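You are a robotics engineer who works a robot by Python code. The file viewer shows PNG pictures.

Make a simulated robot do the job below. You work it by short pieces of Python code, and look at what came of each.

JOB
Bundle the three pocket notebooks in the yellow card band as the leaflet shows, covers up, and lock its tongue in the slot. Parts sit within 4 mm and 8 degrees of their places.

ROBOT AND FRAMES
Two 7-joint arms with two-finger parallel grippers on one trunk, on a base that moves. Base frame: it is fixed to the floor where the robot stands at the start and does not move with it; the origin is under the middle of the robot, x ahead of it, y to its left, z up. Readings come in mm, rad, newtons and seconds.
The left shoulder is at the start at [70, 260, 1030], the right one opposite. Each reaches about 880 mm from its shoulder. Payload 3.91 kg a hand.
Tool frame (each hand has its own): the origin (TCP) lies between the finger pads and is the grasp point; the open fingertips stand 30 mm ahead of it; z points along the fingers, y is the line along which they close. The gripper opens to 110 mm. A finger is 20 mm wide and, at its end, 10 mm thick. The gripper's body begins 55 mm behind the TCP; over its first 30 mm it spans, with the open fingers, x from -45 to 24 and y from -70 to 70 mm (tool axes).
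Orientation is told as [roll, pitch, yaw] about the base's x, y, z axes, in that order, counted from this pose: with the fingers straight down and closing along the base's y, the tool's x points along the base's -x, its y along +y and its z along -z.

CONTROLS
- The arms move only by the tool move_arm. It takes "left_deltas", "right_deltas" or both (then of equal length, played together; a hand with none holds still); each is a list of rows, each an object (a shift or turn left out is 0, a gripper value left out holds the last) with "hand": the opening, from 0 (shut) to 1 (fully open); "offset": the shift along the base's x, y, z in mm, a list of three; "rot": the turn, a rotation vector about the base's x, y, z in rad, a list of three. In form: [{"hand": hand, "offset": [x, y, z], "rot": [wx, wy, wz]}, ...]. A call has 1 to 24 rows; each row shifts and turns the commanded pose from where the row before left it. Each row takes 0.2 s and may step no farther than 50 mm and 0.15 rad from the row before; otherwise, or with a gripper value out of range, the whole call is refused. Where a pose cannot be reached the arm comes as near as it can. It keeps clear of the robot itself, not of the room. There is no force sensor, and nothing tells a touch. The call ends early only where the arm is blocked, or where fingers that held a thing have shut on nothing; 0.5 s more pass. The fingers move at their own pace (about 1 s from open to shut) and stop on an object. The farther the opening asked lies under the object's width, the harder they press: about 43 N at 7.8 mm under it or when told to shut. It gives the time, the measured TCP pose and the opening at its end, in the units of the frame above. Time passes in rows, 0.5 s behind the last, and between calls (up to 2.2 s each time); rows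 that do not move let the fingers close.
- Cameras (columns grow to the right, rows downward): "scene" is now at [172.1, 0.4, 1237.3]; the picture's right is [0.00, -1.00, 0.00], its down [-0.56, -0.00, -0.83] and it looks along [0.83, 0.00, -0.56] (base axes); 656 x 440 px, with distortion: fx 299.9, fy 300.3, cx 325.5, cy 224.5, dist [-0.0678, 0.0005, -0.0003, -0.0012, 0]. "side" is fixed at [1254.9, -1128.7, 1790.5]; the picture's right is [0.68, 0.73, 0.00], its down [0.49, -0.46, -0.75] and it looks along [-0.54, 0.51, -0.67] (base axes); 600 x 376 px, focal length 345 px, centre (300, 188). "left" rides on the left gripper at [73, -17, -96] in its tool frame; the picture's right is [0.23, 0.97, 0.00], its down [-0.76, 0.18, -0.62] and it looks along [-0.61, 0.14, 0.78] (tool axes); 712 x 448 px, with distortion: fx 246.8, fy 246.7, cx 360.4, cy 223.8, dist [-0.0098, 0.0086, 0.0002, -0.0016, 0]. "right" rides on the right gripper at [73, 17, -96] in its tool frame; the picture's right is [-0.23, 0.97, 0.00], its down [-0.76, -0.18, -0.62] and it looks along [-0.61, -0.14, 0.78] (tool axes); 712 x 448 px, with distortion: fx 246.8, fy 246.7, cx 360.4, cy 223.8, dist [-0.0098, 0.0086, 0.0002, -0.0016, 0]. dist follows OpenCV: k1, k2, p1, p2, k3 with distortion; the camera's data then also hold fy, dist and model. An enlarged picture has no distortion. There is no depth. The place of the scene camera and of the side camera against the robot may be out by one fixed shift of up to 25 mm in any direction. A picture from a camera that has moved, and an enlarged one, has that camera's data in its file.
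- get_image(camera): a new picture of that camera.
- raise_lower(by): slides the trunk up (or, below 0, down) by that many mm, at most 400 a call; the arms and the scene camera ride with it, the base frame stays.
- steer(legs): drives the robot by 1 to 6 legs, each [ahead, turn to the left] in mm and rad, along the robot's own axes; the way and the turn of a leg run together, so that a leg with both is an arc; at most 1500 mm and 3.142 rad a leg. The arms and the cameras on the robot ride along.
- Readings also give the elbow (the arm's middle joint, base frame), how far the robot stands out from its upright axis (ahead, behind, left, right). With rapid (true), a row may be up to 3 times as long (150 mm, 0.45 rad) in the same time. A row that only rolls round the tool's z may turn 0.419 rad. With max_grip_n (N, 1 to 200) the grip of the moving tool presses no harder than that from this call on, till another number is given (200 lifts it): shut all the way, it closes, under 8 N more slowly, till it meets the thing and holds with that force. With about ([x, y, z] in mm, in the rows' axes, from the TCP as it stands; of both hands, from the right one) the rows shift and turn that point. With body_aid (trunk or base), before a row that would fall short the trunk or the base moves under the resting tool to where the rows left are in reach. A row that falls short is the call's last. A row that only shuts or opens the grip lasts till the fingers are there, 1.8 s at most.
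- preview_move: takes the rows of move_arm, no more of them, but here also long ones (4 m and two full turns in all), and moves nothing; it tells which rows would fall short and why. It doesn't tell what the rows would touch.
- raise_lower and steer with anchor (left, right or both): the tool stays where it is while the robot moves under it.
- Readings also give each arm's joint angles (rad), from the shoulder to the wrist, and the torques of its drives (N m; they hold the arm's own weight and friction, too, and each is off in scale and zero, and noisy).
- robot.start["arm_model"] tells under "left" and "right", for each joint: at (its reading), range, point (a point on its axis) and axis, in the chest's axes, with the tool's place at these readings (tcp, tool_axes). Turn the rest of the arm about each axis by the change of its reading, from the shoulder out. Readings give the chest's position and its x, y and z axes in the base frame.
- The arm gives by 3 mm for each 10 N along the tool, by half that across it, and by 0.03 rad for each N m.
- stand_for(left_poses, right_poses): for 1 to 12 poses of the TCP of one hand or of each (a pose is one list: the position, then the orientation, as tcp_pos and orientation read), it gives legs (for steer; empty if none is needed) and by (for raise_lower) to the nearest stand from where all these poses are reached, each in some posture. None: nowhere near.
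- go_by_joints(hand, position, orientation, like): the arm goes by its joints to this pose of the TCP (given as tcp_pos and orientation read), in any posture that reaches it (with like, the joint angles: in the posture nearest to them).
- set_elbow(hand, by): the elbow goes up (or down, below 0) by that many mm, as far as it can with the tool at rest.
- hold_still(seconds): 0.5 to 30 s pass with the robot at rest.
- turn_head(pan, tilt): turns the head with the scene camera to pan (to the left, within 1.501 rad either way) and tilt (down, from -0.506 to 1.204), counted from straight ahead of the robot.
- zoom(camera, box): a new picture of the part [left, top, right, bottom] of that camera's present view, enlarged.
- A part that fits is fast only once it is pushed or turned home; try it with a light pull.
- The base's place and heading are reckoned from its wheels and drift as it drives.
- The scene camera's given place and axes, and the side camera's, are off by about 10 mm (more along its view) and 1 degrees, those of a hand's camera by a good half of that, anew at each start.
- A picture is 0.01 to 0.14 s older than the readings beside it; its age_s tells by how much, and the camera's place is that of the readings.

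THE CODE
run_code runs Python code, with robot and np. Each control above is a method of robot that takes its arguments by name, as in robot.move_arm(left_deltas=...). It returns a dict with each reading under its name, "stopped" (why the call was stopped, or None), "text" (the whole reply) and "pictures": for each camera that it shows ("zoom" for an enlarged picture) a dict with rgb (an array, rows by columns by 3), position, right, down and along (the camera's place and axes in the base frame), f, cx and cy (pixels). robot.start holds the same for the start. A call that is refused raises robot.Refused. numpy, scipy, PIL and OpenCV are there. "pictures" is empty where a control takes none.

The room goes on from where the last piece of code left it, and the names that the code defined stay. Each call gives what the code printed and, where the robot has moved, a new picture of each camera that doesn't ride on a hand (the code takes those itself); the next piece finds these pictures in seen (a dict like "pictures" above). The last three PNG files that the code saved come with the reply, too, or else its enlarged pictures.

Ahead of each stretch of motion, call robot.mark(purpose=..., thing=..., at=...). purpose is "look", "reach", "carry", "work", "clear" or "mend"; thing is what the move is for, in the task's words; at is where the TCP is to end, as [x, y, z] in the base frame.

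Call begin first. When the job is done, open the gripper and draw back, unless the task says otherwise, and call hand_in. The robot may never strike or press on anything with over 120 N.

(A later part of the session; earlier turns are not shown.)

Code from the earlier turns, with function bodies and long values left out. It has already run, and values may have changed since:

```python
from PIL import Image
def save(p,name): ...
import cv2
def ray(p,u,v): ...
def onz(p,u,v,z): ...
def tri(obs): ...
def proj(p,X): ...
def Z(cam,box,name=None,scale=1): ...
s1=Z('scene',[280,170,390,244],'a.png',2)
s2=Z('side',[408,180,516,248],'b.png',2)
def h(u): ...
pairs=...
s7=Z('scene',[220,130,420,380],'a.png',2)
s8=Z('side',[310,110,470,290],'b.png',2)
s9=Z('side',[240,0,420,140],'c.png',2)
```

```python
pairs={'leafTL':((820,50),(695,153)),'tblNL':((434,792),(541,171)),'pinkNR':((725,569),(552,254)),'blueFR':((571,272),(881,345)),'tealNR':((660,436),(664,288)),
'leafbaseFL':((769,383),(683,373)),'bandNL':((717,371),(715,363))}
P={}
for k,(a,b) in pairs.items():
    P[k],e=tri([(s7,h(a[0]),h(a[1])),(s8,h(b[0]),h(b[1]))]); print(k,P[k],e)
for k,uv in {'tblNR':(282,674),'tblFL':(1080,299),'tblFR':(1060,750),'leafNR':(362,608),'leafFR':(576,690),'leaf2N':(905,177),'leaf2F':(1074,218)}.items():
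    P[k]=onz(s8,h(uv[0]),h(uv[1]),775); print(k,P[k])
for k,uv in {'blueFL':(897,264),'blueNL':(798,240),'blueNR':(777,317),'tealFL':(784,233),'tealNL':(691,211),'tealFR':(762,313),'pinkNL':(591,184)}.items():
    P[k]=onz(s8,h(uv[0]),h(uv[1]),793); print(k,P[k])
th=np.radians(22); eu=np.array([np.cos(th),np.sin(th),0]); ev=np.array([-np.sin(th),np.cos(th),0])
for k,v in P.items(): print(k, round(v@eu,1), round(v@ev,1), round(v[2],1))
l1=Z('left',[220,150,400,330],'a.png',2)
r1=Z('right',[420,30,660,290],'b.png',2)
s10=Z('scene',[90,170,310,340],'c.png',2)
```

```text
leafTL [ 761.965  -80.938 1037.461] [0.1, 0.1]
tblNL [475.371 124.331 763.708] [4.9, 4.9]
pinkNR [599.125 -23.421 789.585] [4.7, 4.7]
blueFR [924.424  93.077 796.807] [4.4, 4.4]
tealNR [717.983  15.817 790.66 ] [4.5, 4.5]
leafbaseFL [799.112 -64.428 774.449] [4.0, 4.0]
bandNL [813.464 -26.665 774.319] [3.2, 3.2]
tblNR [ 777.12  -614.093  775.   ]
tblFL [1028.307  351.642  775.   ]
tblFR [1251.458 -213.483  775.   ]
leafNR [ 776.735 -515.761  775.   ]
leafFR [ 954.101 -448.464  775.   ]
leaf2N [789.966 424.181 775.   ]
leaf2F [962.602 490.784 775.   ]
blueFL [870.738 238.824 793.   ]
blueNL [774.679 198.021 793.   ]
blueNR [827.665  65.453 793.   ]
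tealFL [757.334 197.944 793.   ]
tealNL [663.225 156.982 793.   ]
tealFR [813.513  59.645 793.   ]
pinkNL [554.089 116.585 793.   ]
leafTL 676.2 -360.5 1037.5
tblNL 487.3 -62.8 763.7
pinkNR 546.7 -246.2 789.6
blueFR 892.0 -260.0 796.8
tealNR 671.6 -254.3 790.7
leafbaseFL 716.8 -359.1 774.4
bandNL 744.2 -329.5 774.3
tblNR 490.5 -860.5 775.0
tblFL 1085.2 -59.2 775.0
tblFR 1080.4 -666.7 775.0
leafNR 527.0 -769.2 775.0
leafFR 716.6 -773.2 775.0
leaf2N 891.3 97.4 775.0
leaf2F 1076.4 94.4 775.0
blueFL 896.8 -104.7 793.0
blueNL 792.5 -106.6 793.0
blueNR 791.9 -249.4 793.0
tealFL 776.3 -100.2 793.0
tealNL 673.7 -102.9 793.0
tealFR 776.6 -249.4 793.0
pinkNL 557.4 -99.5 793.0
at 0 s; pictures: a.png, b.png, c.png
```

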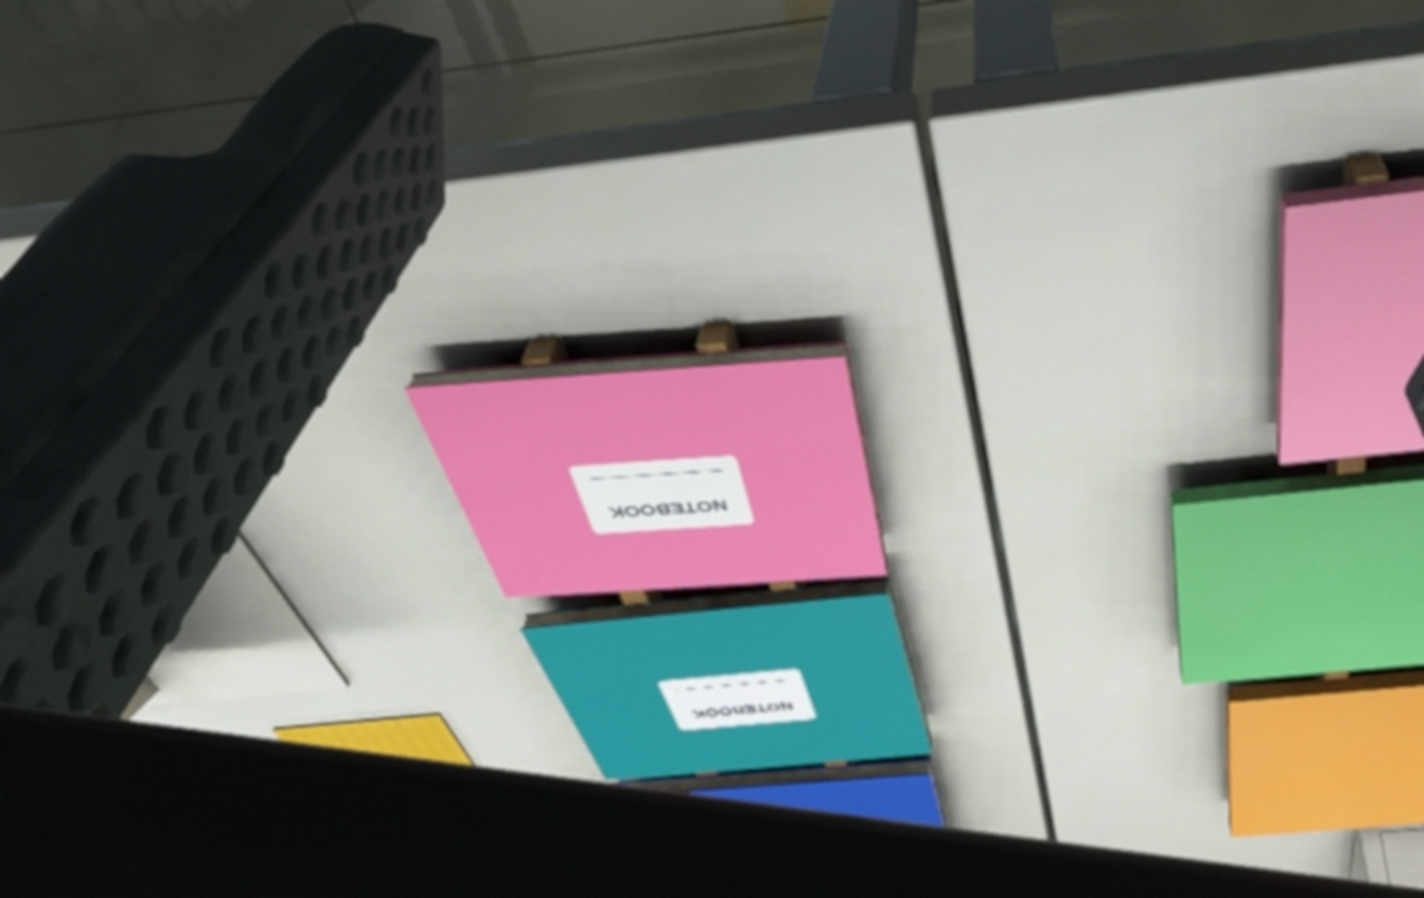

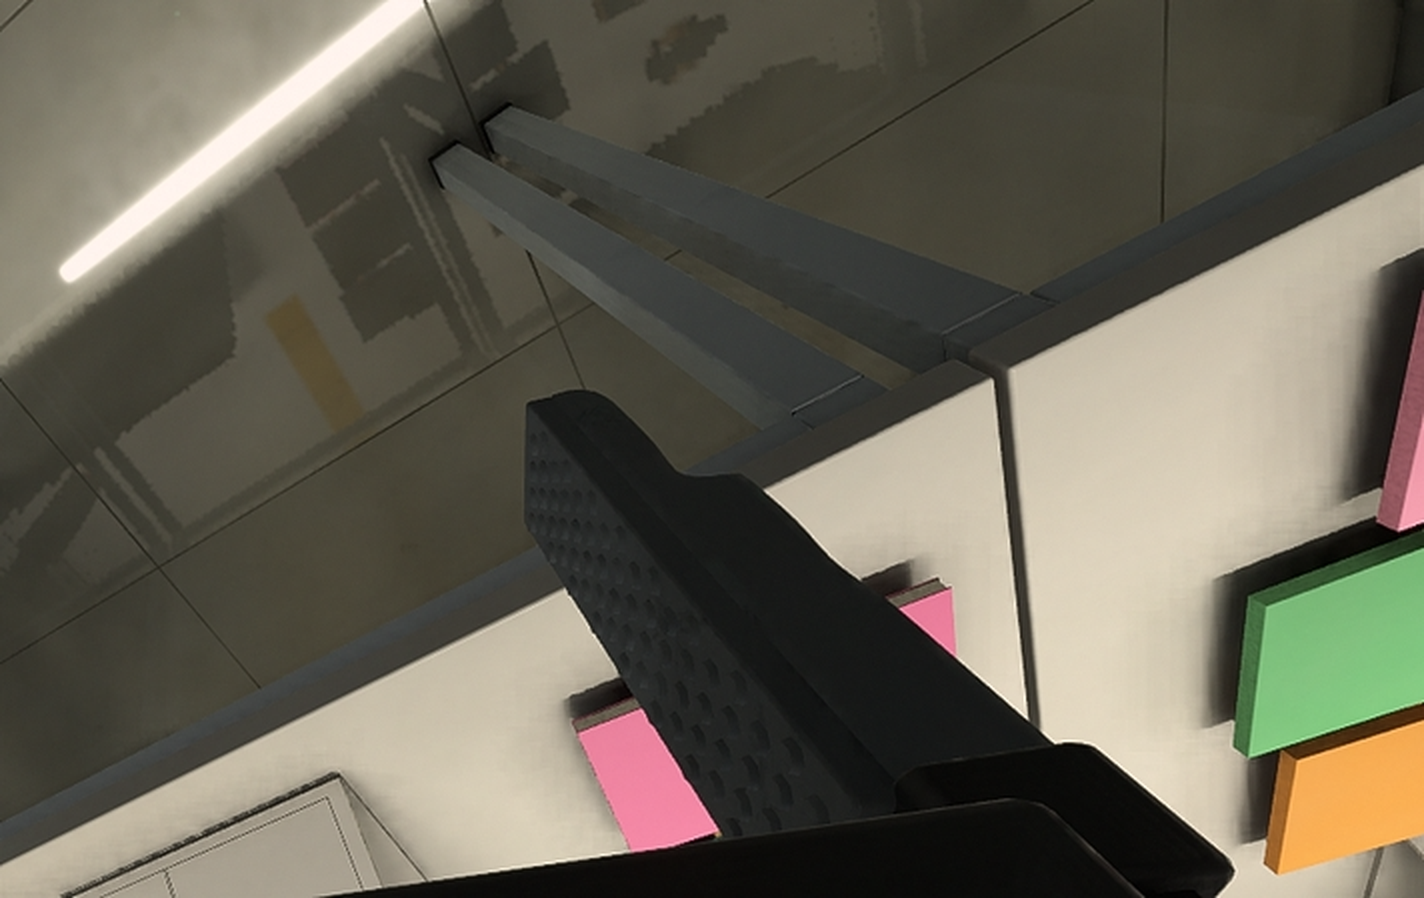

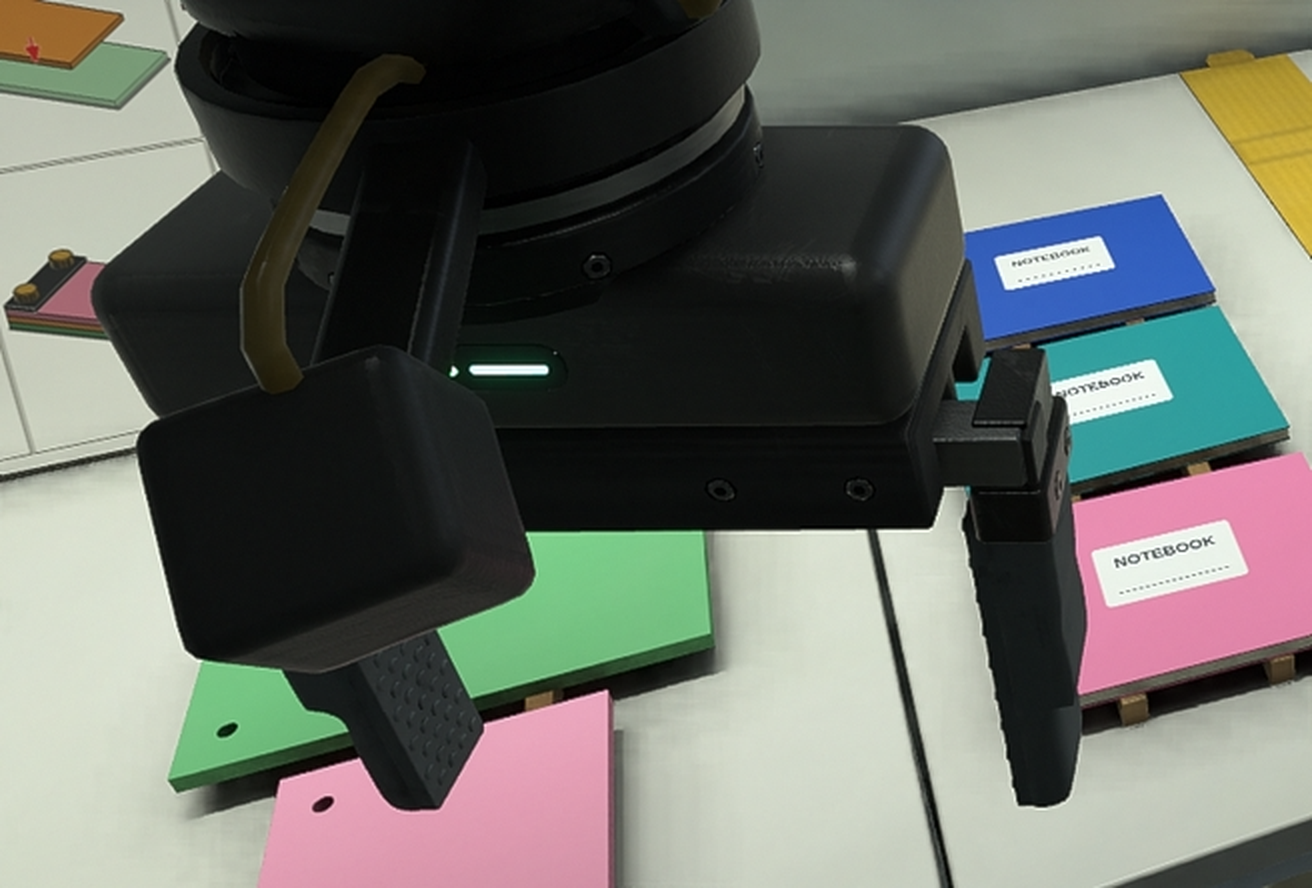

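```python
from scipy.spatial.transform import Rotation as Rot
from scipy.optimize import least_squares
AM=robot.start['arm_model']
def fk(side,q):
    m=AM[side]; R=np.eye(3); t=np.zeros(3); pts=[]
    for i in range(7):
        p=np.array(m['point'][i]); a=np.array(m['axis'][i]); a=a/np.linalg.norm(a)
        pts.append(R@p+t)
        Ri=Rot.from_rotvec(a*(q[i]-m['at'][i])).as_matrix()
        t=R@(p-Ri@p)+t; R=R@Ri
    return R@np.array(m['tcp'])+t, R@np.array(m['tool_axes']).T, np.array(pts)
R0=np.diag([-1.,1,-1])
def Rz(a): return Rot.from_rotvec([0,0,np.radians(a)]).as_matrix()
def Ry(a): return Rot.from_rotvec([0,np.radians(a),0]).as_matrix()
def Rx(a): return Rot.from_rotvec([np.radians(a),0,0]).as_matrix()
def ik(side,p,R,q0=None,w=1.0):
    m=AM[side]; rg=np.array(m['range']); q0=np.array(m['at'] if q0 is None else q0)
    def f(q):
        t,Rq,_=fk(side,q)
        return np.r_[t-p,300*Rot.from_matrix(Rq@R.T).as_rotvec(),w*(q-q0)]
    s=least_squares(f,np.clip(q0,rg[:,0]+.051,rg[:,1]-.051),bounds=(rg[:,0]+.05,rg[:,1]-.05))
    return s.x,np.linalg.norm(s.fun[:6])
def test(st,poses,q=None):
    c=np.array([st[0],st[1],1030+st[2]]); H=Rz(st[3] if len(st)>3 else 0)
    for side,name,p,R in poses:
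        qq,e=ik(side,H.T@(np.array(p)-c),H.T@R@R0,q)
        pts=fk(side,qq)[2]@H.T+c
        print(side[0],name,'err %.1f'%e,qq.round(2),'elb',pts[3].round(),'w5',pts[4].round())
poses=[('left','pink+',[600,-175,810],Rz(90)),('left','pink-',[600,-175,810],Rz(-90)),('left','pinkup-',[600,-175,870],Rz(-90)),('left','place+',[882,-370,810],Rz(90)),('left','place-',[882,-370,810],Rz(-90)),
('left','F',[760,-370,805],Rz(0)),('left','F40',[795,-370,840],Ry(40)),('left','T',[1000,-370,805],Rz(0)),('left','T45',[960,-370,845],Ry(-45)),('right','hold',[850,-400,830],Rz(90)@Ry(-40)),('right','F',[760,-370,805],Rz(0))]
for st in [(350,-400,250),(350,-400,150),(280,-380,150),(400,-400,200)]:
    print(st); test(st,poses)
# chest box, leaflet supports
for k,uv in {'chest front bottom right':(360,710),'chest front top left':(627,335)}.items():
    o,d=ray(s9,h(uv[0]),h(uv[1]))
    for y in ([-190,-150] if 'right' in k else [150,190]): print(k,o+d*(y-o[1])/d[1])
for uv in [(655,422),(590,610)]:
    X=onz(s8,h(uv[0]),h(uv[1]),777); print('support',X@eu,X@ev)
```

```text
(350, -400, 250)
l pink+ err 0.0 [ 1.22  0.48 -2.2   2.33 -1.17 -0.76 -1.35] elb [ 739.   13. 1142.] w5 [ 652. -187. 1056.]
l pink- err 157.0 [ 1.3  -0.35 -2.52  2.46 -1.42 -0.73 -2.95] elb [ 749. -287. 1163.] w5 [ 534. -325. 1080.]
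l pinkup- err 155.9 [ 1.33 -0.35 -2.52  2.46 -1.42 -0.72 -2.95] elb [ 753. -287. 1172.] w5 [ 540. -325. 1083.]
l place+ err 0.0 [ 1.35 -0.05 -2.01  1.12 -1.09 -0.02 -1.93] elb [ 784. -187. 1185.] w5 [ 883. -369. 1078.]
l place- err 291.2 [ 1.57 -0.35 -2.52  2.35 -1.42 -0.99 -2.95] elb [ 769. -287. 1253.] w5 [ 597. -341. 1103.]
l F err 0.0 [ 1.51 -0.12 -2.36  1.67 -0.8  -0.13 -2.95] elb [ 791. -206. 1236.] w5 [ 770. -372. 1072.]
l F40 err 53.9 [ 1.58 -0.17 -2.52  1.29 -0.53  0.87 -2.95] elb [ 790. -221. 1259.] w5 [ 863. -361. 1086.]
l T err 107.6 [ 1.58 -0.21 -2.52  1.13 -0.63  0.24 -2.95] elb [ 787. -235. 1258.] w5 [ 888. -374. 1099.]
l T45 err 7.4 [ 1.53 -0.22 -2.52  1.42 -0.77 -0.69 -2.95] elb [ 784. -240. 1241.] w5 [ 813. -383. 1058.]
r hold err 240.6 [ 1.51 -0.35 -2.52  2.32 -1.42 -1.44 -2.95] elb [ 767. -513. 1236.] w5 [ 593. -454. 1090.]
r F err 0.0 [ 1.46 -0.23 -2.28  1.51 -0.88 -0.07 -2.95] elb [ 778. -549. 1221.] w5 [ 765. -369. 1072.]
(350, -400, 150)
l pink+ err 37.1 [ 1.67  0.27 -2.52  2.46 -0.8  -0.54 -1.25] elb [ 790.  -55. 1191.] w5 [ 676. -194. 1042.]
l pink- err 166.6 [ 1.35 -0.35 -2.52  2.46 -1.42 -0.71 -2.95] elb [ 755. -287. 1080.] w5 [ 544. -325.  986.]
l pinkup- err 195.8 [ 1.39 -0.35 -2.52  2.46 -1.42 -0.7  -2.95] elb [ 759. -287. 1093.] w5 [ 551. -325.  991.]
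l place+ err 0.0 [ 1.55  0.   -1.95  1.35 -1.19  0.06 -1.78] elb [ 798. -167. 1161.] w5 [ 877. -371. 1077.]
l place- err 272.2 [ 1.69 -0.35 -2.51  2.46 -1.42 -1.01 -2.95] elb [ 769. -287. 1197.] w5 [ 601. -326. 1039.]
l F err 0.0 [ 1.62 -0.   -2.06  1.86 -1.09 -0.09 -2.89] elb [ 798. -168. 1182.] w5 [ 767. -372. 1072.]
l F40 err 22.1 [ 1.78 -0.16 -2.52  1.38 -0.49  1.03 -2.95] elb [ 788. -219. 1232.] w5 [ 876. -359. 1066.]
l T err 81.8 [ 1.77 -0.2  -2.52  1.23 -0.61  0.38 -2.95] elb [ 785. -232. 1229.] w5 [ 898. -373. 1080.]
l T45 err 0.0 [ 1.71 -0.12 -2.32  1.61 -0.94 -0.66 -2.95] elb [ 792. -207. 1213.] w5 [ 816. -379. 1056.]
r hold err 215.8 [ 1.66 -0.35 -2.52  2.46 -1.42 -1.49 -2.95] elb [ 770. -513. 1187.] w5 [ 597. -475. 1033.]
r F err 0.0 [ 1.62 -0.16 -2.06  1.71 -1.08 -0.02 -2.86] elb [ 790. -574. 1183.] w5 [ 761. -370. 1073.]
(280, -380, 150)
l pink+ err 0.0 [ 1.55  0.45 -2.08  2.42 -1.22 -0.4  -1.24] elb [ 702.   21. 1156.] w5 [ 629. -185. 1071.]
l pink- err 173.3 [ 1.45 -0.35 -2.52  2.46 -1.42 -0.76 -2.95] elb [ 693. -267. 1114.] w5 [ 493. -305.  999.]
l pinkup- err 195.6 [ 1.5  -0.35 -2.52  2.46 -1.42 -0.75 -2.95] elb [ 696. -267. 1130.] w5 [ 501. -305. 1006.]
l place+ err 0.0 [ 1.54 -0.18 -2.08  0.86 -1.16  0.3  -2.03] elb [ 716. -215. 1154.] w5 [ 862. -380. 1074.]
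l place- err 320.4 [ 1.73 -0.35 -2.52  2.4  -1.42 -1.03 -2.95] elb [ 698. -267. 1209.] w5 [ 545. -314. 1038.]
l F err 0.0 [ 1.78 -0.16 -2.36  1.61 -0.74  0.18 -2.95] elb [ 716. -202. 1234.] w5 [ 747. -367. 1071.]
l F40 err 57.0 [ 1.74 -0.19 -2.52  1.17 -0.5   1.13 -2.95] elb [ 717. -210. 1218.] w5 [ 838. -349. 1073.]
l T err 122.1 [ 1.73 -0.22 -2.52  1.04 -0.59  0.44 -2.95] elb [ 715. -220. 1212.] w5 [ 853. -356. 1082.]
l T45 err 17.4 [ 1.75 -0.27 -2.52  1.35 -0.75 -0.43 -2.95] elb [ 709. -237. 1220.] w5 [ 785. -382. 1054.]
r hold err 261.4 [ 1.7  -0.33 -2.52  2.4  -1.42 -1.45 -2.95] elb [ 703. -502. 1199.] w5 [ 546. -451. 1033.]
r F err 0.0 [ 1.76 -0.2  -2.33  1.56 -0.77  0.2  -2.95] elb [ 714. -544. 1228.] w5 [ 745. -373. 1071.]
(400, -400, 200)
l pink+ err 31.0 [ 1.39  0.23 -2.52  2.46 -0.94 -0.81 -1.12] elb [ 831.  -70. 1138.] w5 [ 675. -204. 1027.]
l pink- err 146.6 [ 1.25 -0.35 -2.52  2.46 -1.42 -0.72 -2.95] elb [ 793. -287. 1096.] w5 [ 574. -325. 1024.]
l pinkup- err 167.1 [ 1.28 -0.35 -2.52  2.46 -1.42 -0.7  -2.95] elb [ 796. -287. 1105.] w5 [ 579. -325. 1027.]
l place+ err 0.0 [ 1.45  0.02 -1.97  1.49 -1.16 -0.09 -1.67] elb [ 844. -160. 1172.] w5 [ 889. -369. 1077.]
l place- err 249.7 [ 1.6  -0.35 -2.52  2.46 -1.42 -1.01 -2.95] elb [ 819. -287. 1215.] w5 [ 638. -325. 1072.]
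l F err 0.0 [ 1.49 -0.04 -2.11  1.91 -1.08 -0.25 -2.8 ] elb [ 844. -182. 1183.] w5 [ 778. -376. 1070.]
l F40 err 11.4 [ 1.68 -0.16 -2.52  1.45 -0.5   0.88 -2.95] elb [ 841. -220. 1245.] w5 [ 895. -360. 1066.]
l T err 64.6 [ 1.69 -0.21 -2.52  1.29 -0.63  0.27 -2.95] elb [ 837. -235. 1249.] w5 [ 923. -377. 1085.]
l T45 err 0.0 [ 1.59 -0.15 -2.33  1.67 -1.04 -0.81 -2.81] elb [ 841. -219. 1216.] w5 [ 826. -388. 1055.]
r hold err 194.4 [ 1.56 -0.35 -2.52  2.45 -1.42 -1.49 -2.95] elb [ 819. -513. 1202.] w5 [ 634. -473. 1064.]
r F err 0.0 [ 1.49 -0.2  -2.11  1.76 -1.07 -0.17 -2.78] elb [ 833. -560. 1186.] w5 [ 772. -365. 1071.]
chest front bottom right [ 149.729 -190.     863.561]
chest front bottom right [ 102.635 -150.     824.062]
chest front top left [ 146.075  150.    1117.074]
chest front top left [ 111.389  190.    1096.008]
support 708.8684860750535 -439.2816277727867
support 707.103290948053 -690.0013672462604
at 0 s; pictures: none, as the robot has not moved
```

```python
qs=[1.55,0.1,-1.9,1.6,-1.1,0,-1.0]
poses=[('left','pink',[600,-175,810],Rz(90)),('left','pinkup',[600,-175,870],Rz(90)),('left','tealup',[724,-178,930],Rz(90)),('left','place',[882,-370,808],Rz(90)),('left','placeup',[882,-370,880],Rz(90))]
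for st in [(270,-400,180),(290,-400,200),(310,-400,230),(350,-400,270)]:
    print(st); test(st,poses,qs)
poses=[('left','F0',[760,-370,805],Rz(0)),('left','F180',[760,-370,805],Rz(180)),('left','F180 50',[805,-370,850],Ry(50)@Rz(180)),('left','T180',[1040,-370,805],Rz(180)),('left','T0',[1040,-370,805],Rz(0)),('left','T45',[960,-370,885],Ry(-45)@Rz(180)),('left','Tend0',[860,-370,845],Rz(0)),
('right','hold',[900,-450,825],Rx(50)@Rz(-90)),('right','hold2',[900,-450,825],Rx(50)@Rz(90)),('right','hold3',[900,-450,825],Rx(50)@Rz(180)),('right','F',[760,-370,805],Rz(0))]
for st in [(350,-400,150),(430,-400,170),(460,-400,200)]:
    print(st); test(st,poses,qs)
print(robot.preview_move(left_deltas=[{'offset':[200,0,0],'rot':[0,0,1.57]}])['text'])
```

```text
(270, -400, 180)
l pink err 0.0 [ 1.49  0.53 -2.13  2.33 -1.16 -0.45 -1.42] elb [ 677.   28. 1167.] w5 [ 633. -180. 1070.]
l pinkup err 0.0 [ 1.64  0.53 -2.06  2.46 -1.23 -0.31 -1.28] elb [ 680.   29. 1218.] w5 [ 623. -182. 1134.]
l tealup err 0.0 [ 1.81  0.56 -1.99  2.08 -1.22  0.03 -1.65] elb [ 670.   36. 1276.] w5 [ 721. -178. 1198.]
l place err 0.0 [ 1.58 -0.21 -2.42  0.91 -0.84  0.48 -1.84] elb [ 706. -238. 1189.] w5 [ 847. -379. 1067.]
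l placeup err 0.0 [ 1.71 -0.16 -2.3   1.04 -0.96  0.49 -1.85] elb [ 709. -222. 1243.] w5 [ 847. -380. 1139.]
(290, -400, 200)
l pink err 0.0 [ 1.43  0.51 -2.16  2.33 -1.15 -0.53 -1.4 ] elb [ 696.   23. 1164.] w5 [ 639. -182. 1067.]
l pinkup err 1.3 [ 1.81  0.32 -2.52  2.46 -0.78 -0.45 -1.3 ] elb [ 721.  -39. 1291.] w5 [ 634. -184. 1129.]
l tealup err 0.0 [ 1.76  0.56 -2.    2.14 -1.21 -0.04 -1.61] elb [ 691.   38. 1281.] w5 [ 727. -178. 1198.]
l place err 0.0 [ 1.54 -0.18 -2.35  0.98 -0.87  0.37 -1.83] elb [ 728. -227. 1198.] w5 [ 855. -377. 1070.]
l placeup err 0.0 [ 1.68 -0.12 -2.24  1.12 -0.98  0.38 -1.82] elb [ 732. -209. 1251.] w5 [ 854. -377. 1142.]
(310, -400, 230)
l pink err 0.0 [ 1.34  0.5  -2.2   2.3  -1.11 -0.63 -1.42] elb [ 711.   19. 1164.] w5 [ 645. -182. 1063.]
l pinkup err 0.1 [ 1.61  0.38 -2.37  2.46 -0.98 -0.56 -1.25] elb [ 739.  -18. 1252.] w5 [ 639. -188. 1126.]
l tealup err 0.0 [ 1.7   0.56 -2.03  2.18 -1.18 -0.13 -1.57] elb [ 715.   37. 1288.] w5 [ 734. -178. 1197.]
l place err 0.0 [ 1.49 -0.16 -2.33  1.02 -0.87  0.29 -1.82] elb [ 747. -222. 1208.] w5 [ 861. -375. 1072.]
l placeup err 0.0 [ 1.62 -0.1  -2.21  1.18 -0.98  0.28 -1.79] elb [ 754. -202. 1261.] w5 [ 861. -375. 1145.]
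(350, -400, 270)
l pink err 0.0 [ 1.21  0.47 -2.26  2.27 -1.06 -0.78 -1.44] elb [ 738.   11. 1158.] w5 [ 654. -182. 1055.]
l pinkup err 0.0 [ 1.33  0.42 -2.23  2.46 -1.23 -0.72 -1.16] elb [ 760.   -7. 1198.] w5 [ 647. -195. 1118.]
l tealup err 0.0 [ 1.59  0.54 -2.08  2.25 -1.16 -0.29 -1.5 ] elb [ 758.   33. 1292.] w5 [ 746. -179. 1194.]
l place err 0.0 [ 1.41 -0.13 -2.3   1.12 -0.86  0.14 -1.78] elb [ 784. -211. 1221.] w5 [ 871. -372. 1075.]
l placeup err 0.0 [ 1.54 -0.06 -2.18  1.3  -0.97  0.13 -1.73] elb [ 795. -190. 1273.] w5 [ 872. -371. 1147.]
(350, -400, 150)
l F0 err 0.0 [ 1.7  -0.05 -2.18  1.87 -0.94 -0.05 -2.85] elb [ 796. -184. 1210.] w5 [ 764. -371. 1072.]
l F180 err 0.0 [ 1.49  0.05 -1.87  1.84 -1.3  -0.16  0.2 ] elb [ 797. -150. 1139.] w5 [ 772. -373. 1072.]
l F180 50 err 7.8 [ 1.62 -0.27 -2.52  0.97 -1.11  1.37 -0.45] elb [ 780. -259. 1172.] w5 [ 911. -400. 1038.]
l T180 err 24.5 [ 1.47 -0.33 -2.52  0.39 -0.95  0.75 -0.53] elb [ 768. -278. 1121.] w5 [ 966. -383. 1054.]
l T0 err 105.8 [ 1.75 -0.19 -2.52  1.14 -0.61  0.4  -2.95] elb [ 786. -231. 1222.] w5 [ 913. -369. 1082.]
l T45 err 0.0 [ 1.57  0.05 -1.89  1.63 -1.26 -0.81  0.01] elb [ 799. -150. 1170.] w5 [ 827. -371. 1097.]
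l Tend0 err 0.0 [ 1.91 -0.16 -2.47  1.61 -0.61  0.3  -2.95] elb [ 777. -218. 1281.] w5 [ 837. -366. 1109.]
r hold err 0.0 [ 1.37  0.51 -1.89  1.53 -0.39  0.3  -2.06] elb [ 756. -818. 1102.] w5 [ 880. -645. 1003.]
r hold2 err 0.0 [ 1.03  0.48 -1.2   1.46 -0.96  0.13  0.77] elb [ 723. -811. 1009.] w5 [ 893. -650. 1002.]
r hold3 err 0.0 [ 1.19  0.52 -1.54  1.5  -0.69  0.23 -0.66] elb [ 739. -822. 1054.] w5 [ 886. -646. 1004.]
r F err 0.0 [ 1.72 -0.22 -2.21  1.73 -0.89  0.05 -2.79] elb [ 782. -554. 1217.] w5 [ 757. -371. 1072.]
(430, -400, 170)
l F0 err 0.0 [ 1.58 -0.09 -2.12  2.06 -1.07 -0.24 -2.62] elb [ 874. -201. 1186.] w5 [ 776. -379. 1070.]
l F180 err 0.0 [ 1.44 -0.02 -1.95  2.05 -1.29 -0.29  0.48] elb [ 873. -178. 1141.] w5 [ 779. -380. 1069.]
l F180 50 err 0.0 [ 1.46 -0.07 -2.    1.23 -1.42  0.87 -0.37] elb [ 871. -195. 1144.] w5 [ 954. -392. 1047.]
l T180 err 0.0 [ 1.45 -0.16 -1.97  0.75 -1.22  0.2  -0.61] elb [ 865. -227. 1144.] w5 [1028. -379. 1071.]
l T0 err 62.7 [ 1.75 -0.2  -2.52  1.3  -0.62  0.33 -2.95] elb [ 865. -234. 1241.] w5 [ 960. -376. 1081.]
l T45 err 0.0 [ 1.64 -0.1  -2.09  1.88 -1.42 -0.8   0.54] elb [ 874. -204. 1210.] w5 [ 822. -399. 1091.]
l Tend0 err 0.0 [ 1.75 -0.04 -2.17  1.84 -0.94  0.02 -2.88] elb [ 874. -180. 1249.] w5 [ 859. -370. 1113.]
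r hold err 0.0 [ 1.28  0.6  -1.88  1.8  -0.37  0.07 -2.08] elb [ 813. -849. 1098.] w5 [ 895. -653.  999.]
r hold2 err 0.0 [ 0.98  0.61 -1.36  1.77 -0.77  0.    0.9 ] elb [ 775. -851. 1022.] w5 [ 900. -655.  997.]
r hold3 err 0.0 [ 1.13  0.62 -1.62  1.79 -0.57  0.04 -0.59] elb [ 794. -855. 1060.] w5 [ 897. -654.  998.]
r F err 0.0 [ 1.61 -0.26 -2.14  1.91 -1.01 -0.14 -2.6 ] elb [ 860. -539. 1199.] w5 [ 770. -364. 1072.]
(460, -400, 200)
l F0 err 0.0 [ 1.49 -0.14 -2.18  2.07 -1.07 -0.34 -2.57] elb [ 899. -217. 1184.] w5 [ 782. -384. 1068.]
l F180 err 0.0 [ 1.36 -0.06 -2.01  2.06 -1.29 -0.38  0.54] elb [ 895. -191. 1139.] w5 [ 785. -385. 1067.]
l F180 50 err 0.0 [ 1.35 -0.03 -1.92  1.3  -1.42  0.72 -0.3 ] elb [ 896. -180. 1138.] w5 [ 964. -385. 1047.]
l T180 err 0.0 [ 1.39 -0.09 -1.91  0.91 -1.21  0.05 -0.53] elb [ 896. -203. 1154.] w5 [1036. -372. 1072.]
l T0 err 53.3 [ 1.7  -0.21 -2.52  1.34 -0.63  0.26 -2.95] elb [ 897. -235. 1251.] w5 [ 975. -377. 1083.]
l T45 err 0.0 [ 1.62 -0.2  -2.23  1.92 -1.42 -0.82  0.73] elb [ 896. -240. 1231.] w5 [ 818. -408. 1087.]
l Tend0 err 0.0 [ 1.67 -0.06 -2.19  1.89 -0.95 -0.08 -2.83] elb [ 906. -187. 1250.] w5 [ 866. -372. 1112.]
r hold err 0.0 [ 1.21  0.61 -1.91  1.83 -0.32  0.01 -2.14] elb [ 833. -851. 1105.] w5 [ 900. -655.  997.]
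r hold2 err 0.0 [ 0.91  0.63 -1.41  1.81 -0.69 -0.05  0.86] elb [ 790. -857. 1036.] w5 [ 903. -657.  995.]
r hold3 err 0.0 [ 1.06  0.63 -1.66  1.82 -0.51 -0.02 -0.64] elb [ 811. -859. 1071.] w5 [ 901. -655.  996.]
r F err 0.0 [ 1.53 -0.3  -2.19  1.92 -1.   -0.23 -2.55] elb [ 883. -523. 1199.] w5 [ 775. -360. 1071.]
every row is in reach
at 0 s; pictures: scene, side
```

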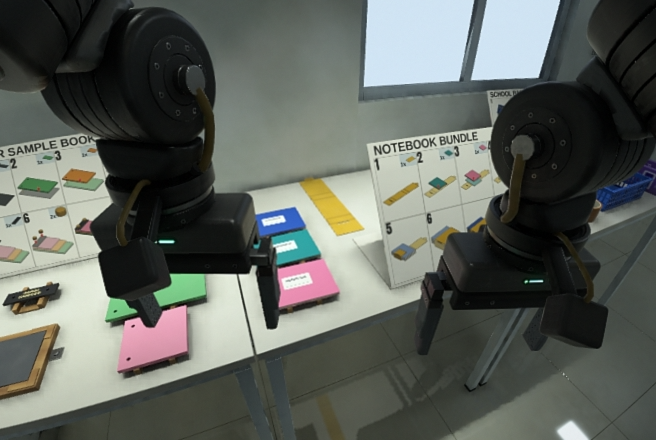

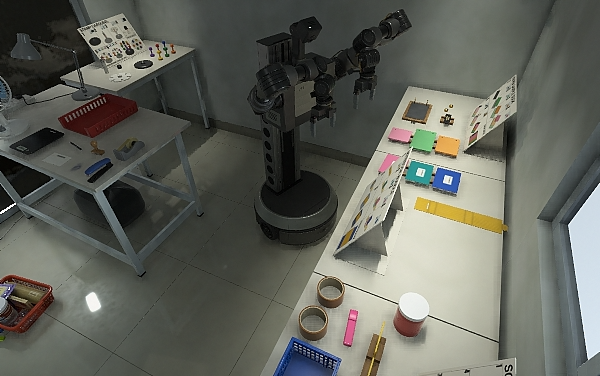

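```python
TW=Rz(22)   # table frame -> base frame
def W(p): return TW@np.array(p,float)
def Tb(p): return TW.T@np.array(p,float)
g=W([290,-400,0]); a=np.arctan2(g[1]-0.5,g[0]-1.6); d=np.hypot(g[0]-1.6,g[1]-0.5)
robot.mark(purpose='reach',thing='teal pocket notebook',at=W([290+365,-400+124,1232]).round().tolist())
r=robot.raise_lower(by=220); print(r['stopped'])
r=robot.steer(legs=[[0,float(a)],[float(d),0],[0,float(np.radians(22)-a)]]); print(r['text'])
r=robot.turn_head(pan=0.0,tilt=1.1); last=r; print(r['text'])
```

```text
None
time_s: 10.3
left_tcp_pos: [713.7, -5.0, 1232.6]
left_orientation: [0.0, 0.001, 0.379]
left_gripper_width: 110.2
left_joint angles: [2.353, 0.389, -1.611, 2.196, -1.316, 0.731, -2.822]
left_joint torques: [13.06, -0.27, 5.01, -3.83, -0.04, -0.16, 0.0]
left_elbow: [586.4, 212.2, 1500.6]
right_tcp_pos: [806.3, -260.3, 1197.2]
right_orientation: [0.001, 0.0, 0.378]
right_gripper_width: 109.9
right_joint angles: [2.283, 0.442, -1.607, 2.313, -1.297, 0.649, -2.761]
right_joint torques: [10.64, -0.26, 3.93, -3.84, 0.23, -0.04, -0.22]
right_elbow: [880.4, -499.8, 1476.9]
trunk travel left (down, up): [-759.0, 181.0]
robot x, y, heading: [419.0, -254.5, 0.374]
stands out: [417.0, 284.0, 436.0, 458.0]
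chest position: [419.5, -257.7, 1249.2]
chest axes: [[0.9298, 0.368, -0.0002], [-0.368, 0.9298, 0.0006], [0.0004, -0.0005, 1.0]]
head pan, tilt: [0.003, 0.592]
time_s: 11.6
left_tcp_pos: [713.6, -4.5, 1232.6]
left_orientation: [0.0, 0.001, 0.377]
left_gripper_width: 110.2
left_joint angles: [2.353, 0.389, -1.611, 2.196, -1.316, 0.731, -2.822]
left_joint torques: [12.93, -0.02, 4.49, -3.51, 0.01, -0.17, 0.04]
left_elbow: [586.4, 212.2, 1500.6]
right_tcp_pos: [806.0, -259.9, 1197.3]
right_orientation: [0.002, -0.001, 0.374]
right_gripper_width: 109.9
right_joint angles: [2.283, 0.442, -1.607, 2.313, -1.297, 0.649, -2.761]
right_joint torques: [10.67, -0.95, 3.91, -4.33, 0.16, -0.09, -0.17]
right_elbow: [880.4, -499.8, 1476.9]
trunk travel left (down, up): [-759.0, 181.0]
robot x, y, heading: [419.0, -254.5, 0.373]
stands out: [417.0, 284.0, 437.0, 457.0]
chest position: [420.2, -256.4, 1249.2]
chest axes: [[0.9301, 0.3673, -0.0002], [-0.3673, 0.9301, 0.0], [0.0001, 0.0001, 1.0]]
head pan, tilt: [0.002, 1.1]
at 12 s; pictures: scene, side
```

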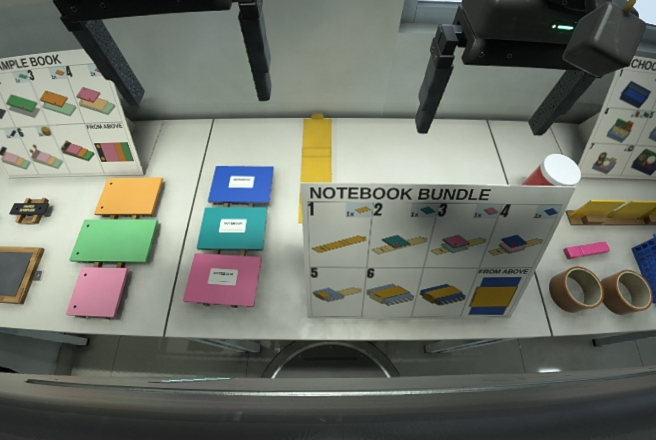

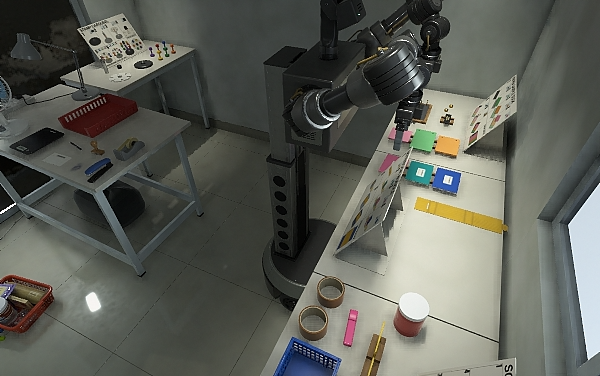

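```python
t1=Z('scene',[445,262,540,322],'a.png',2)
t2=Z('scene',[362,265,472,320],'b.png',2)
t3=Z('scene',[295,175,585,325],'c.png',2)
```

```text
at 12 s; pictures: a.png, b.png, c.png
```

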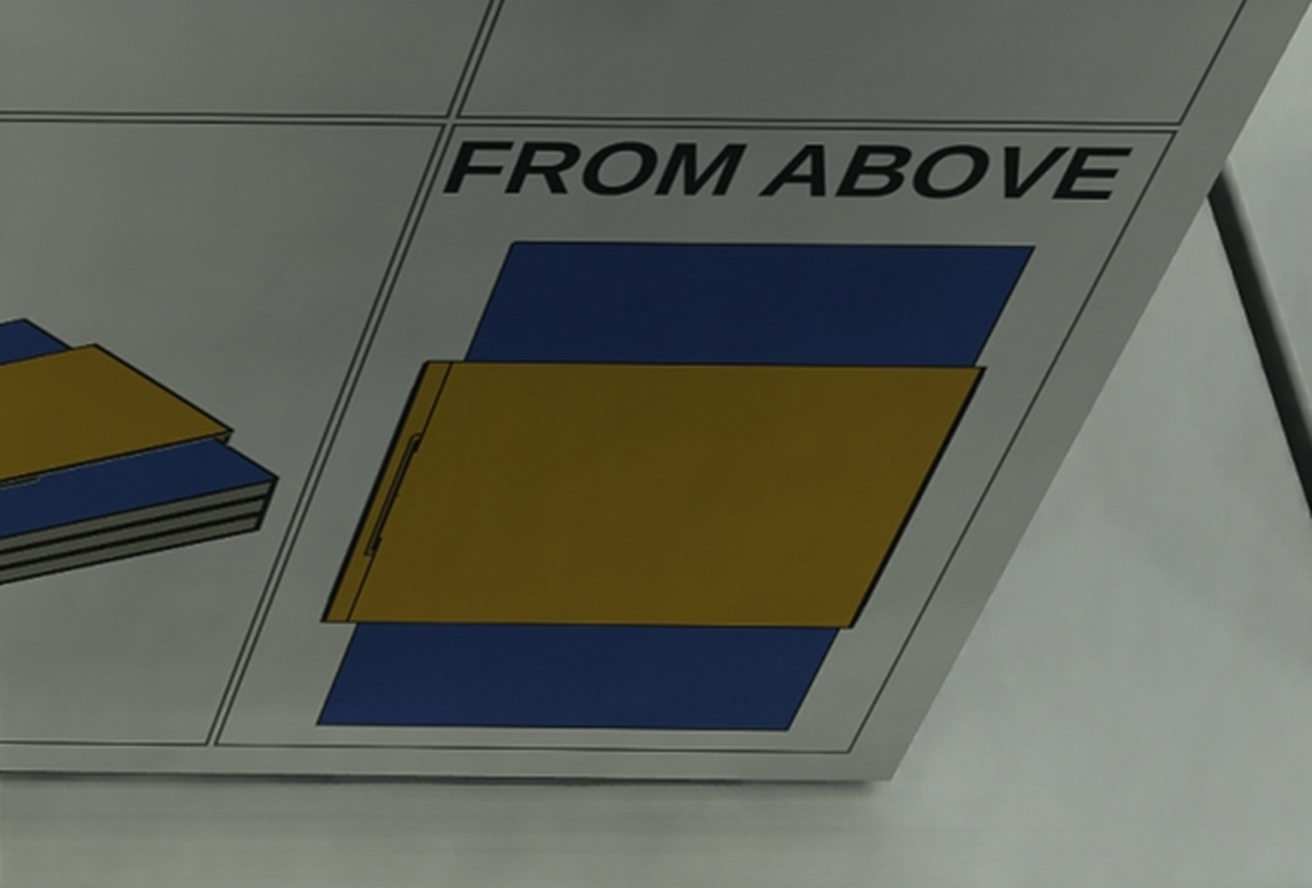

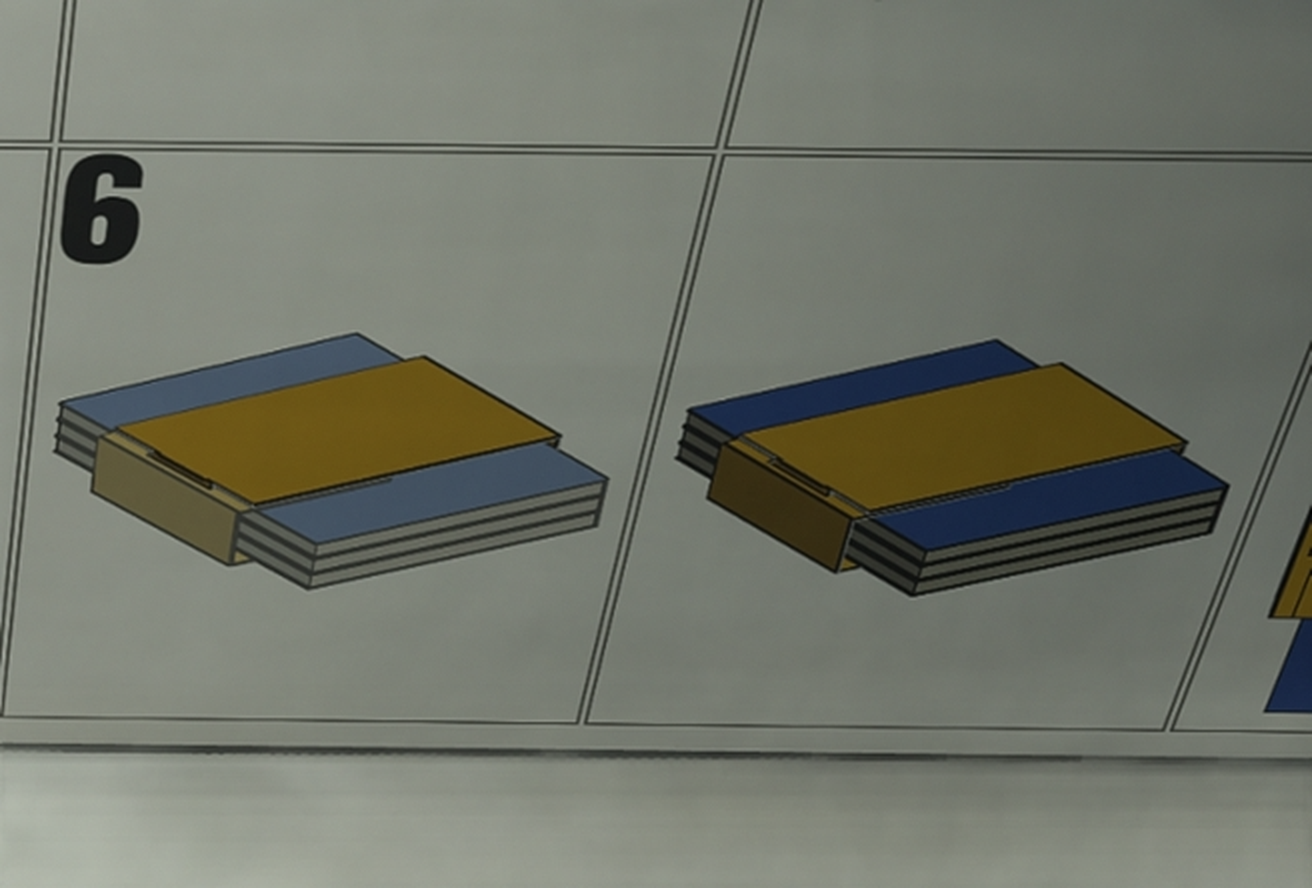

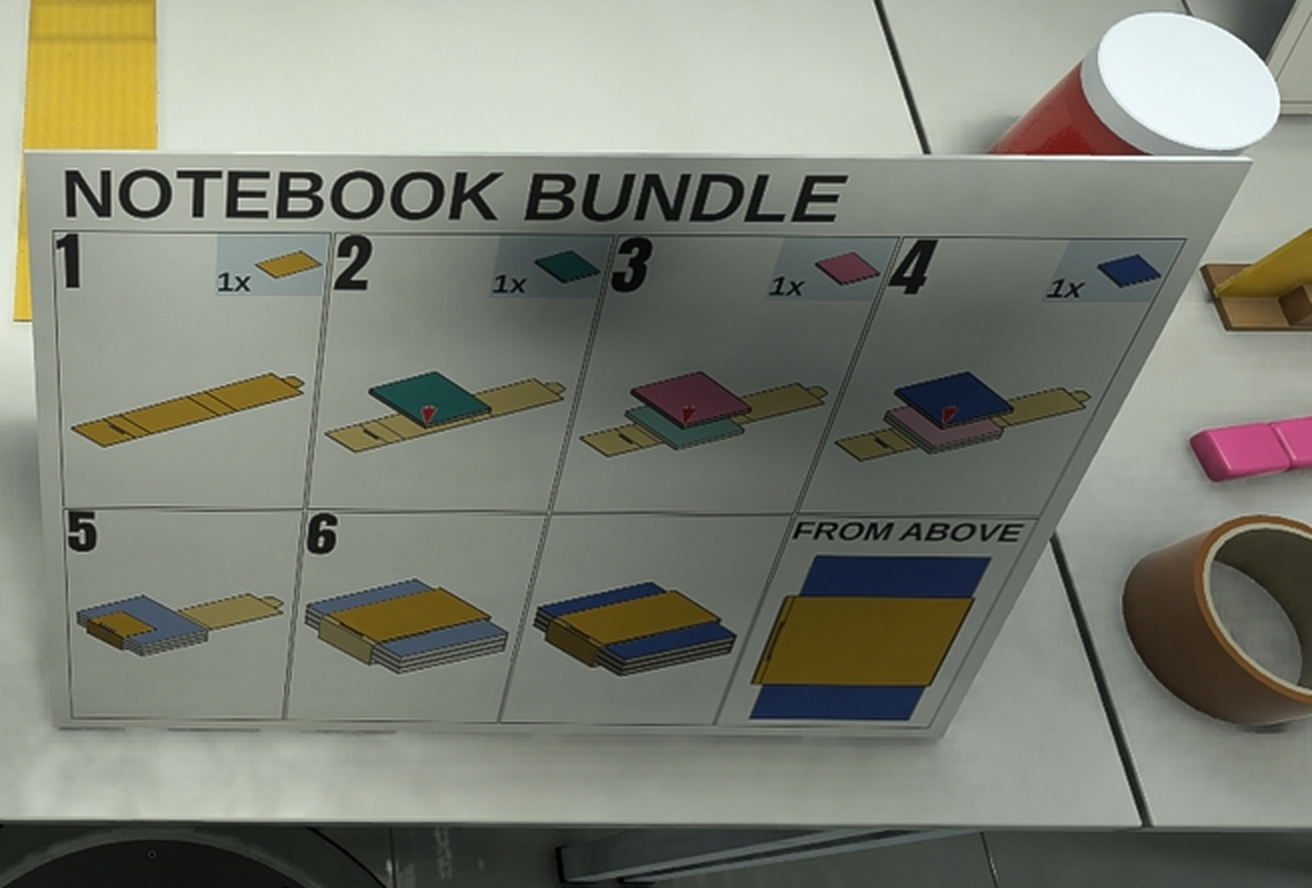

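```python
t4=Z('scene',[160,160,320,315],'a.png',2)
t5=Z('scene',[250,105,390,230],'b.png',2)
def G(cam,name=None,scale=1):
    p=robot.get_image(camera=cam)['pictures'][cam]
    if name:
        im=Image.fromarray(np.asarray(p['rgb']).astype(np.uint8))
        if scale!=1: im=im.resize((int(im.width*scale),int(im.height*scale)),Image.LANCZOS)
        im.save(name)
    return p
gl=G('left'); gr=G('right')
Image.fromarray(np.vstack([gl['rgb'],gr['rgb']]).astype(np.uint8)).save('c.png')
```

```text
at 12 s; pictures: a.png, b.png, c.png
```

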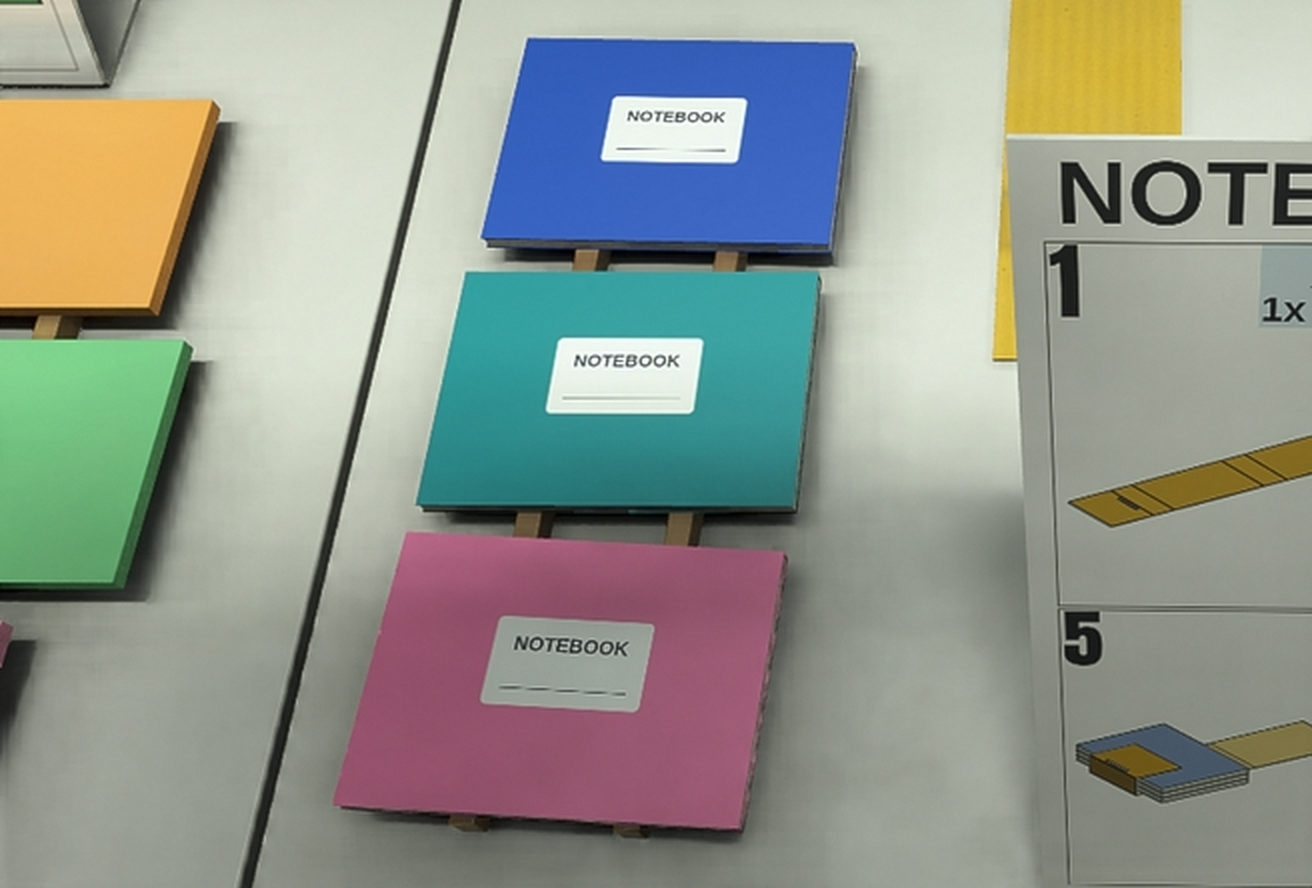

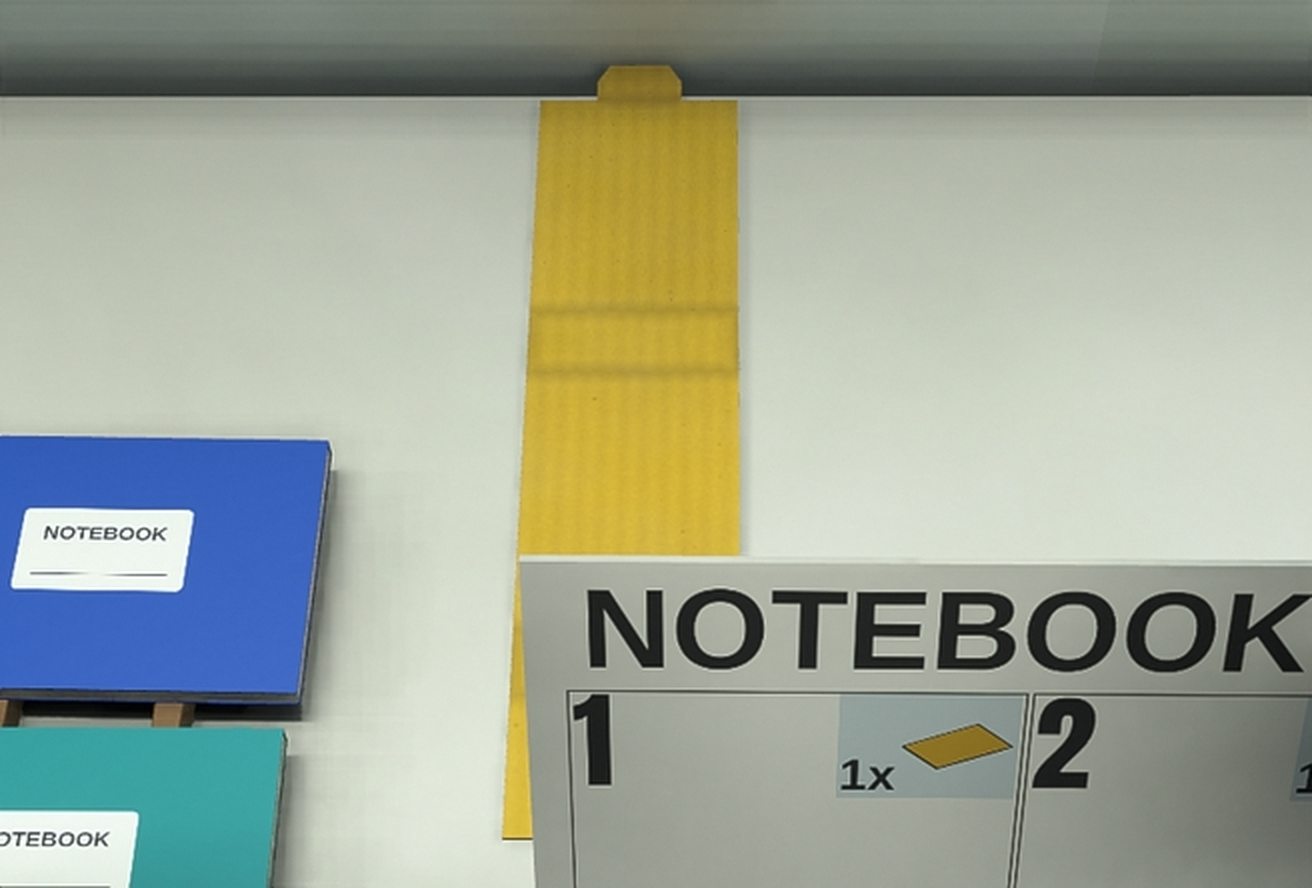

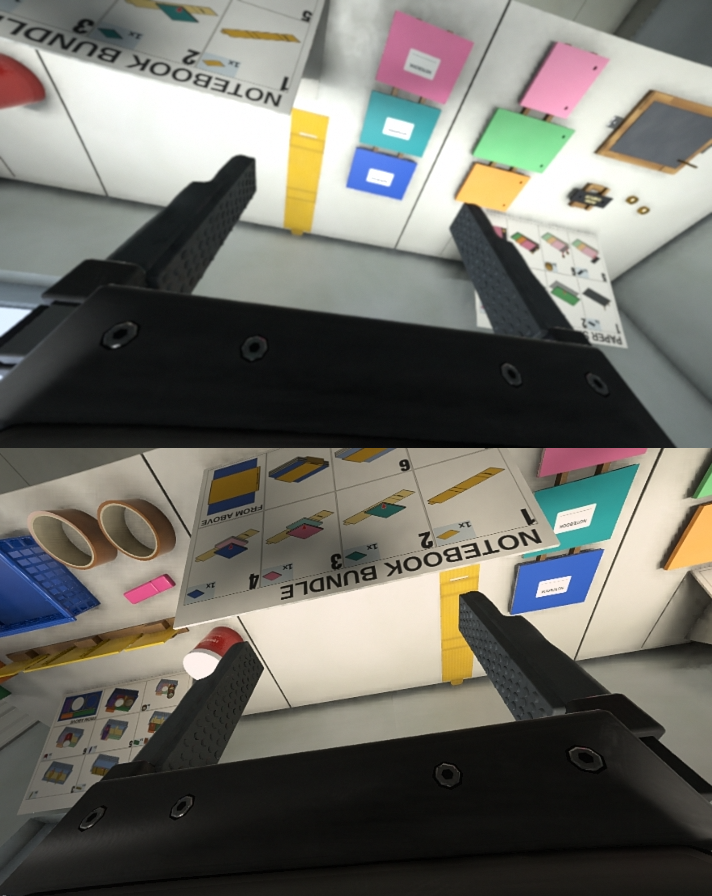

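```python
def pose(r,side):
    return np.array(r[side+'_tcp_pos'],float), Rot.from_euler('xyz',r[side+'_orientation']).as_matrix()@R0
rr=robot.zoom(camera='left',box=[270,5,490,240]); print([k for k in rr.keys()], rr['text'])
L0=Z('left',[270,5,490,240],'a.png',2)
L0f1=Z('left',[170,140,290,215],'b.png',2)
L0f2=Z('left',[410,190,530,265],'c.png',2)
L0b=Z('left',[250,105,370,240]); L0n=Z('left',[340,85,450,205])
R0n=Z('right',[430,0,660,240])
R0f1=Z('right',[180,180,300,255]); R0f2=Z('right',[430,130,550,205])
rd0=last
p,R=pose(last,'left'); print(R.T@(L0['position']-p), R.T@L0['right'],R.T@L0['down'],R.T@L0['along'])
p,R=pose(last,'right'); print(R.T@(R0n['position']-p), R.T@R0n['right'],R.T@R0n['down'],R.T@R0n['along'])
```

```text
['stopped', 'text', '1.90 times; it has an f, cx and cy of its own', 'pictures'] 1.90 times; it has an f, cx and cy of its own
[ 71.937 -17.373 -96.028] [ 0.228  0.974 -0.001] [-0.762  0.177 -0.623] [-0.607  0.143  0.782]
[ 72.257  15.379 -97.442] [-0.226  0.974  0.001] [-0.762 -0.176 -0.623] [-0.607 -0.141  0.782]
at 12 s; pictures: a.png, b.png, c.png
```

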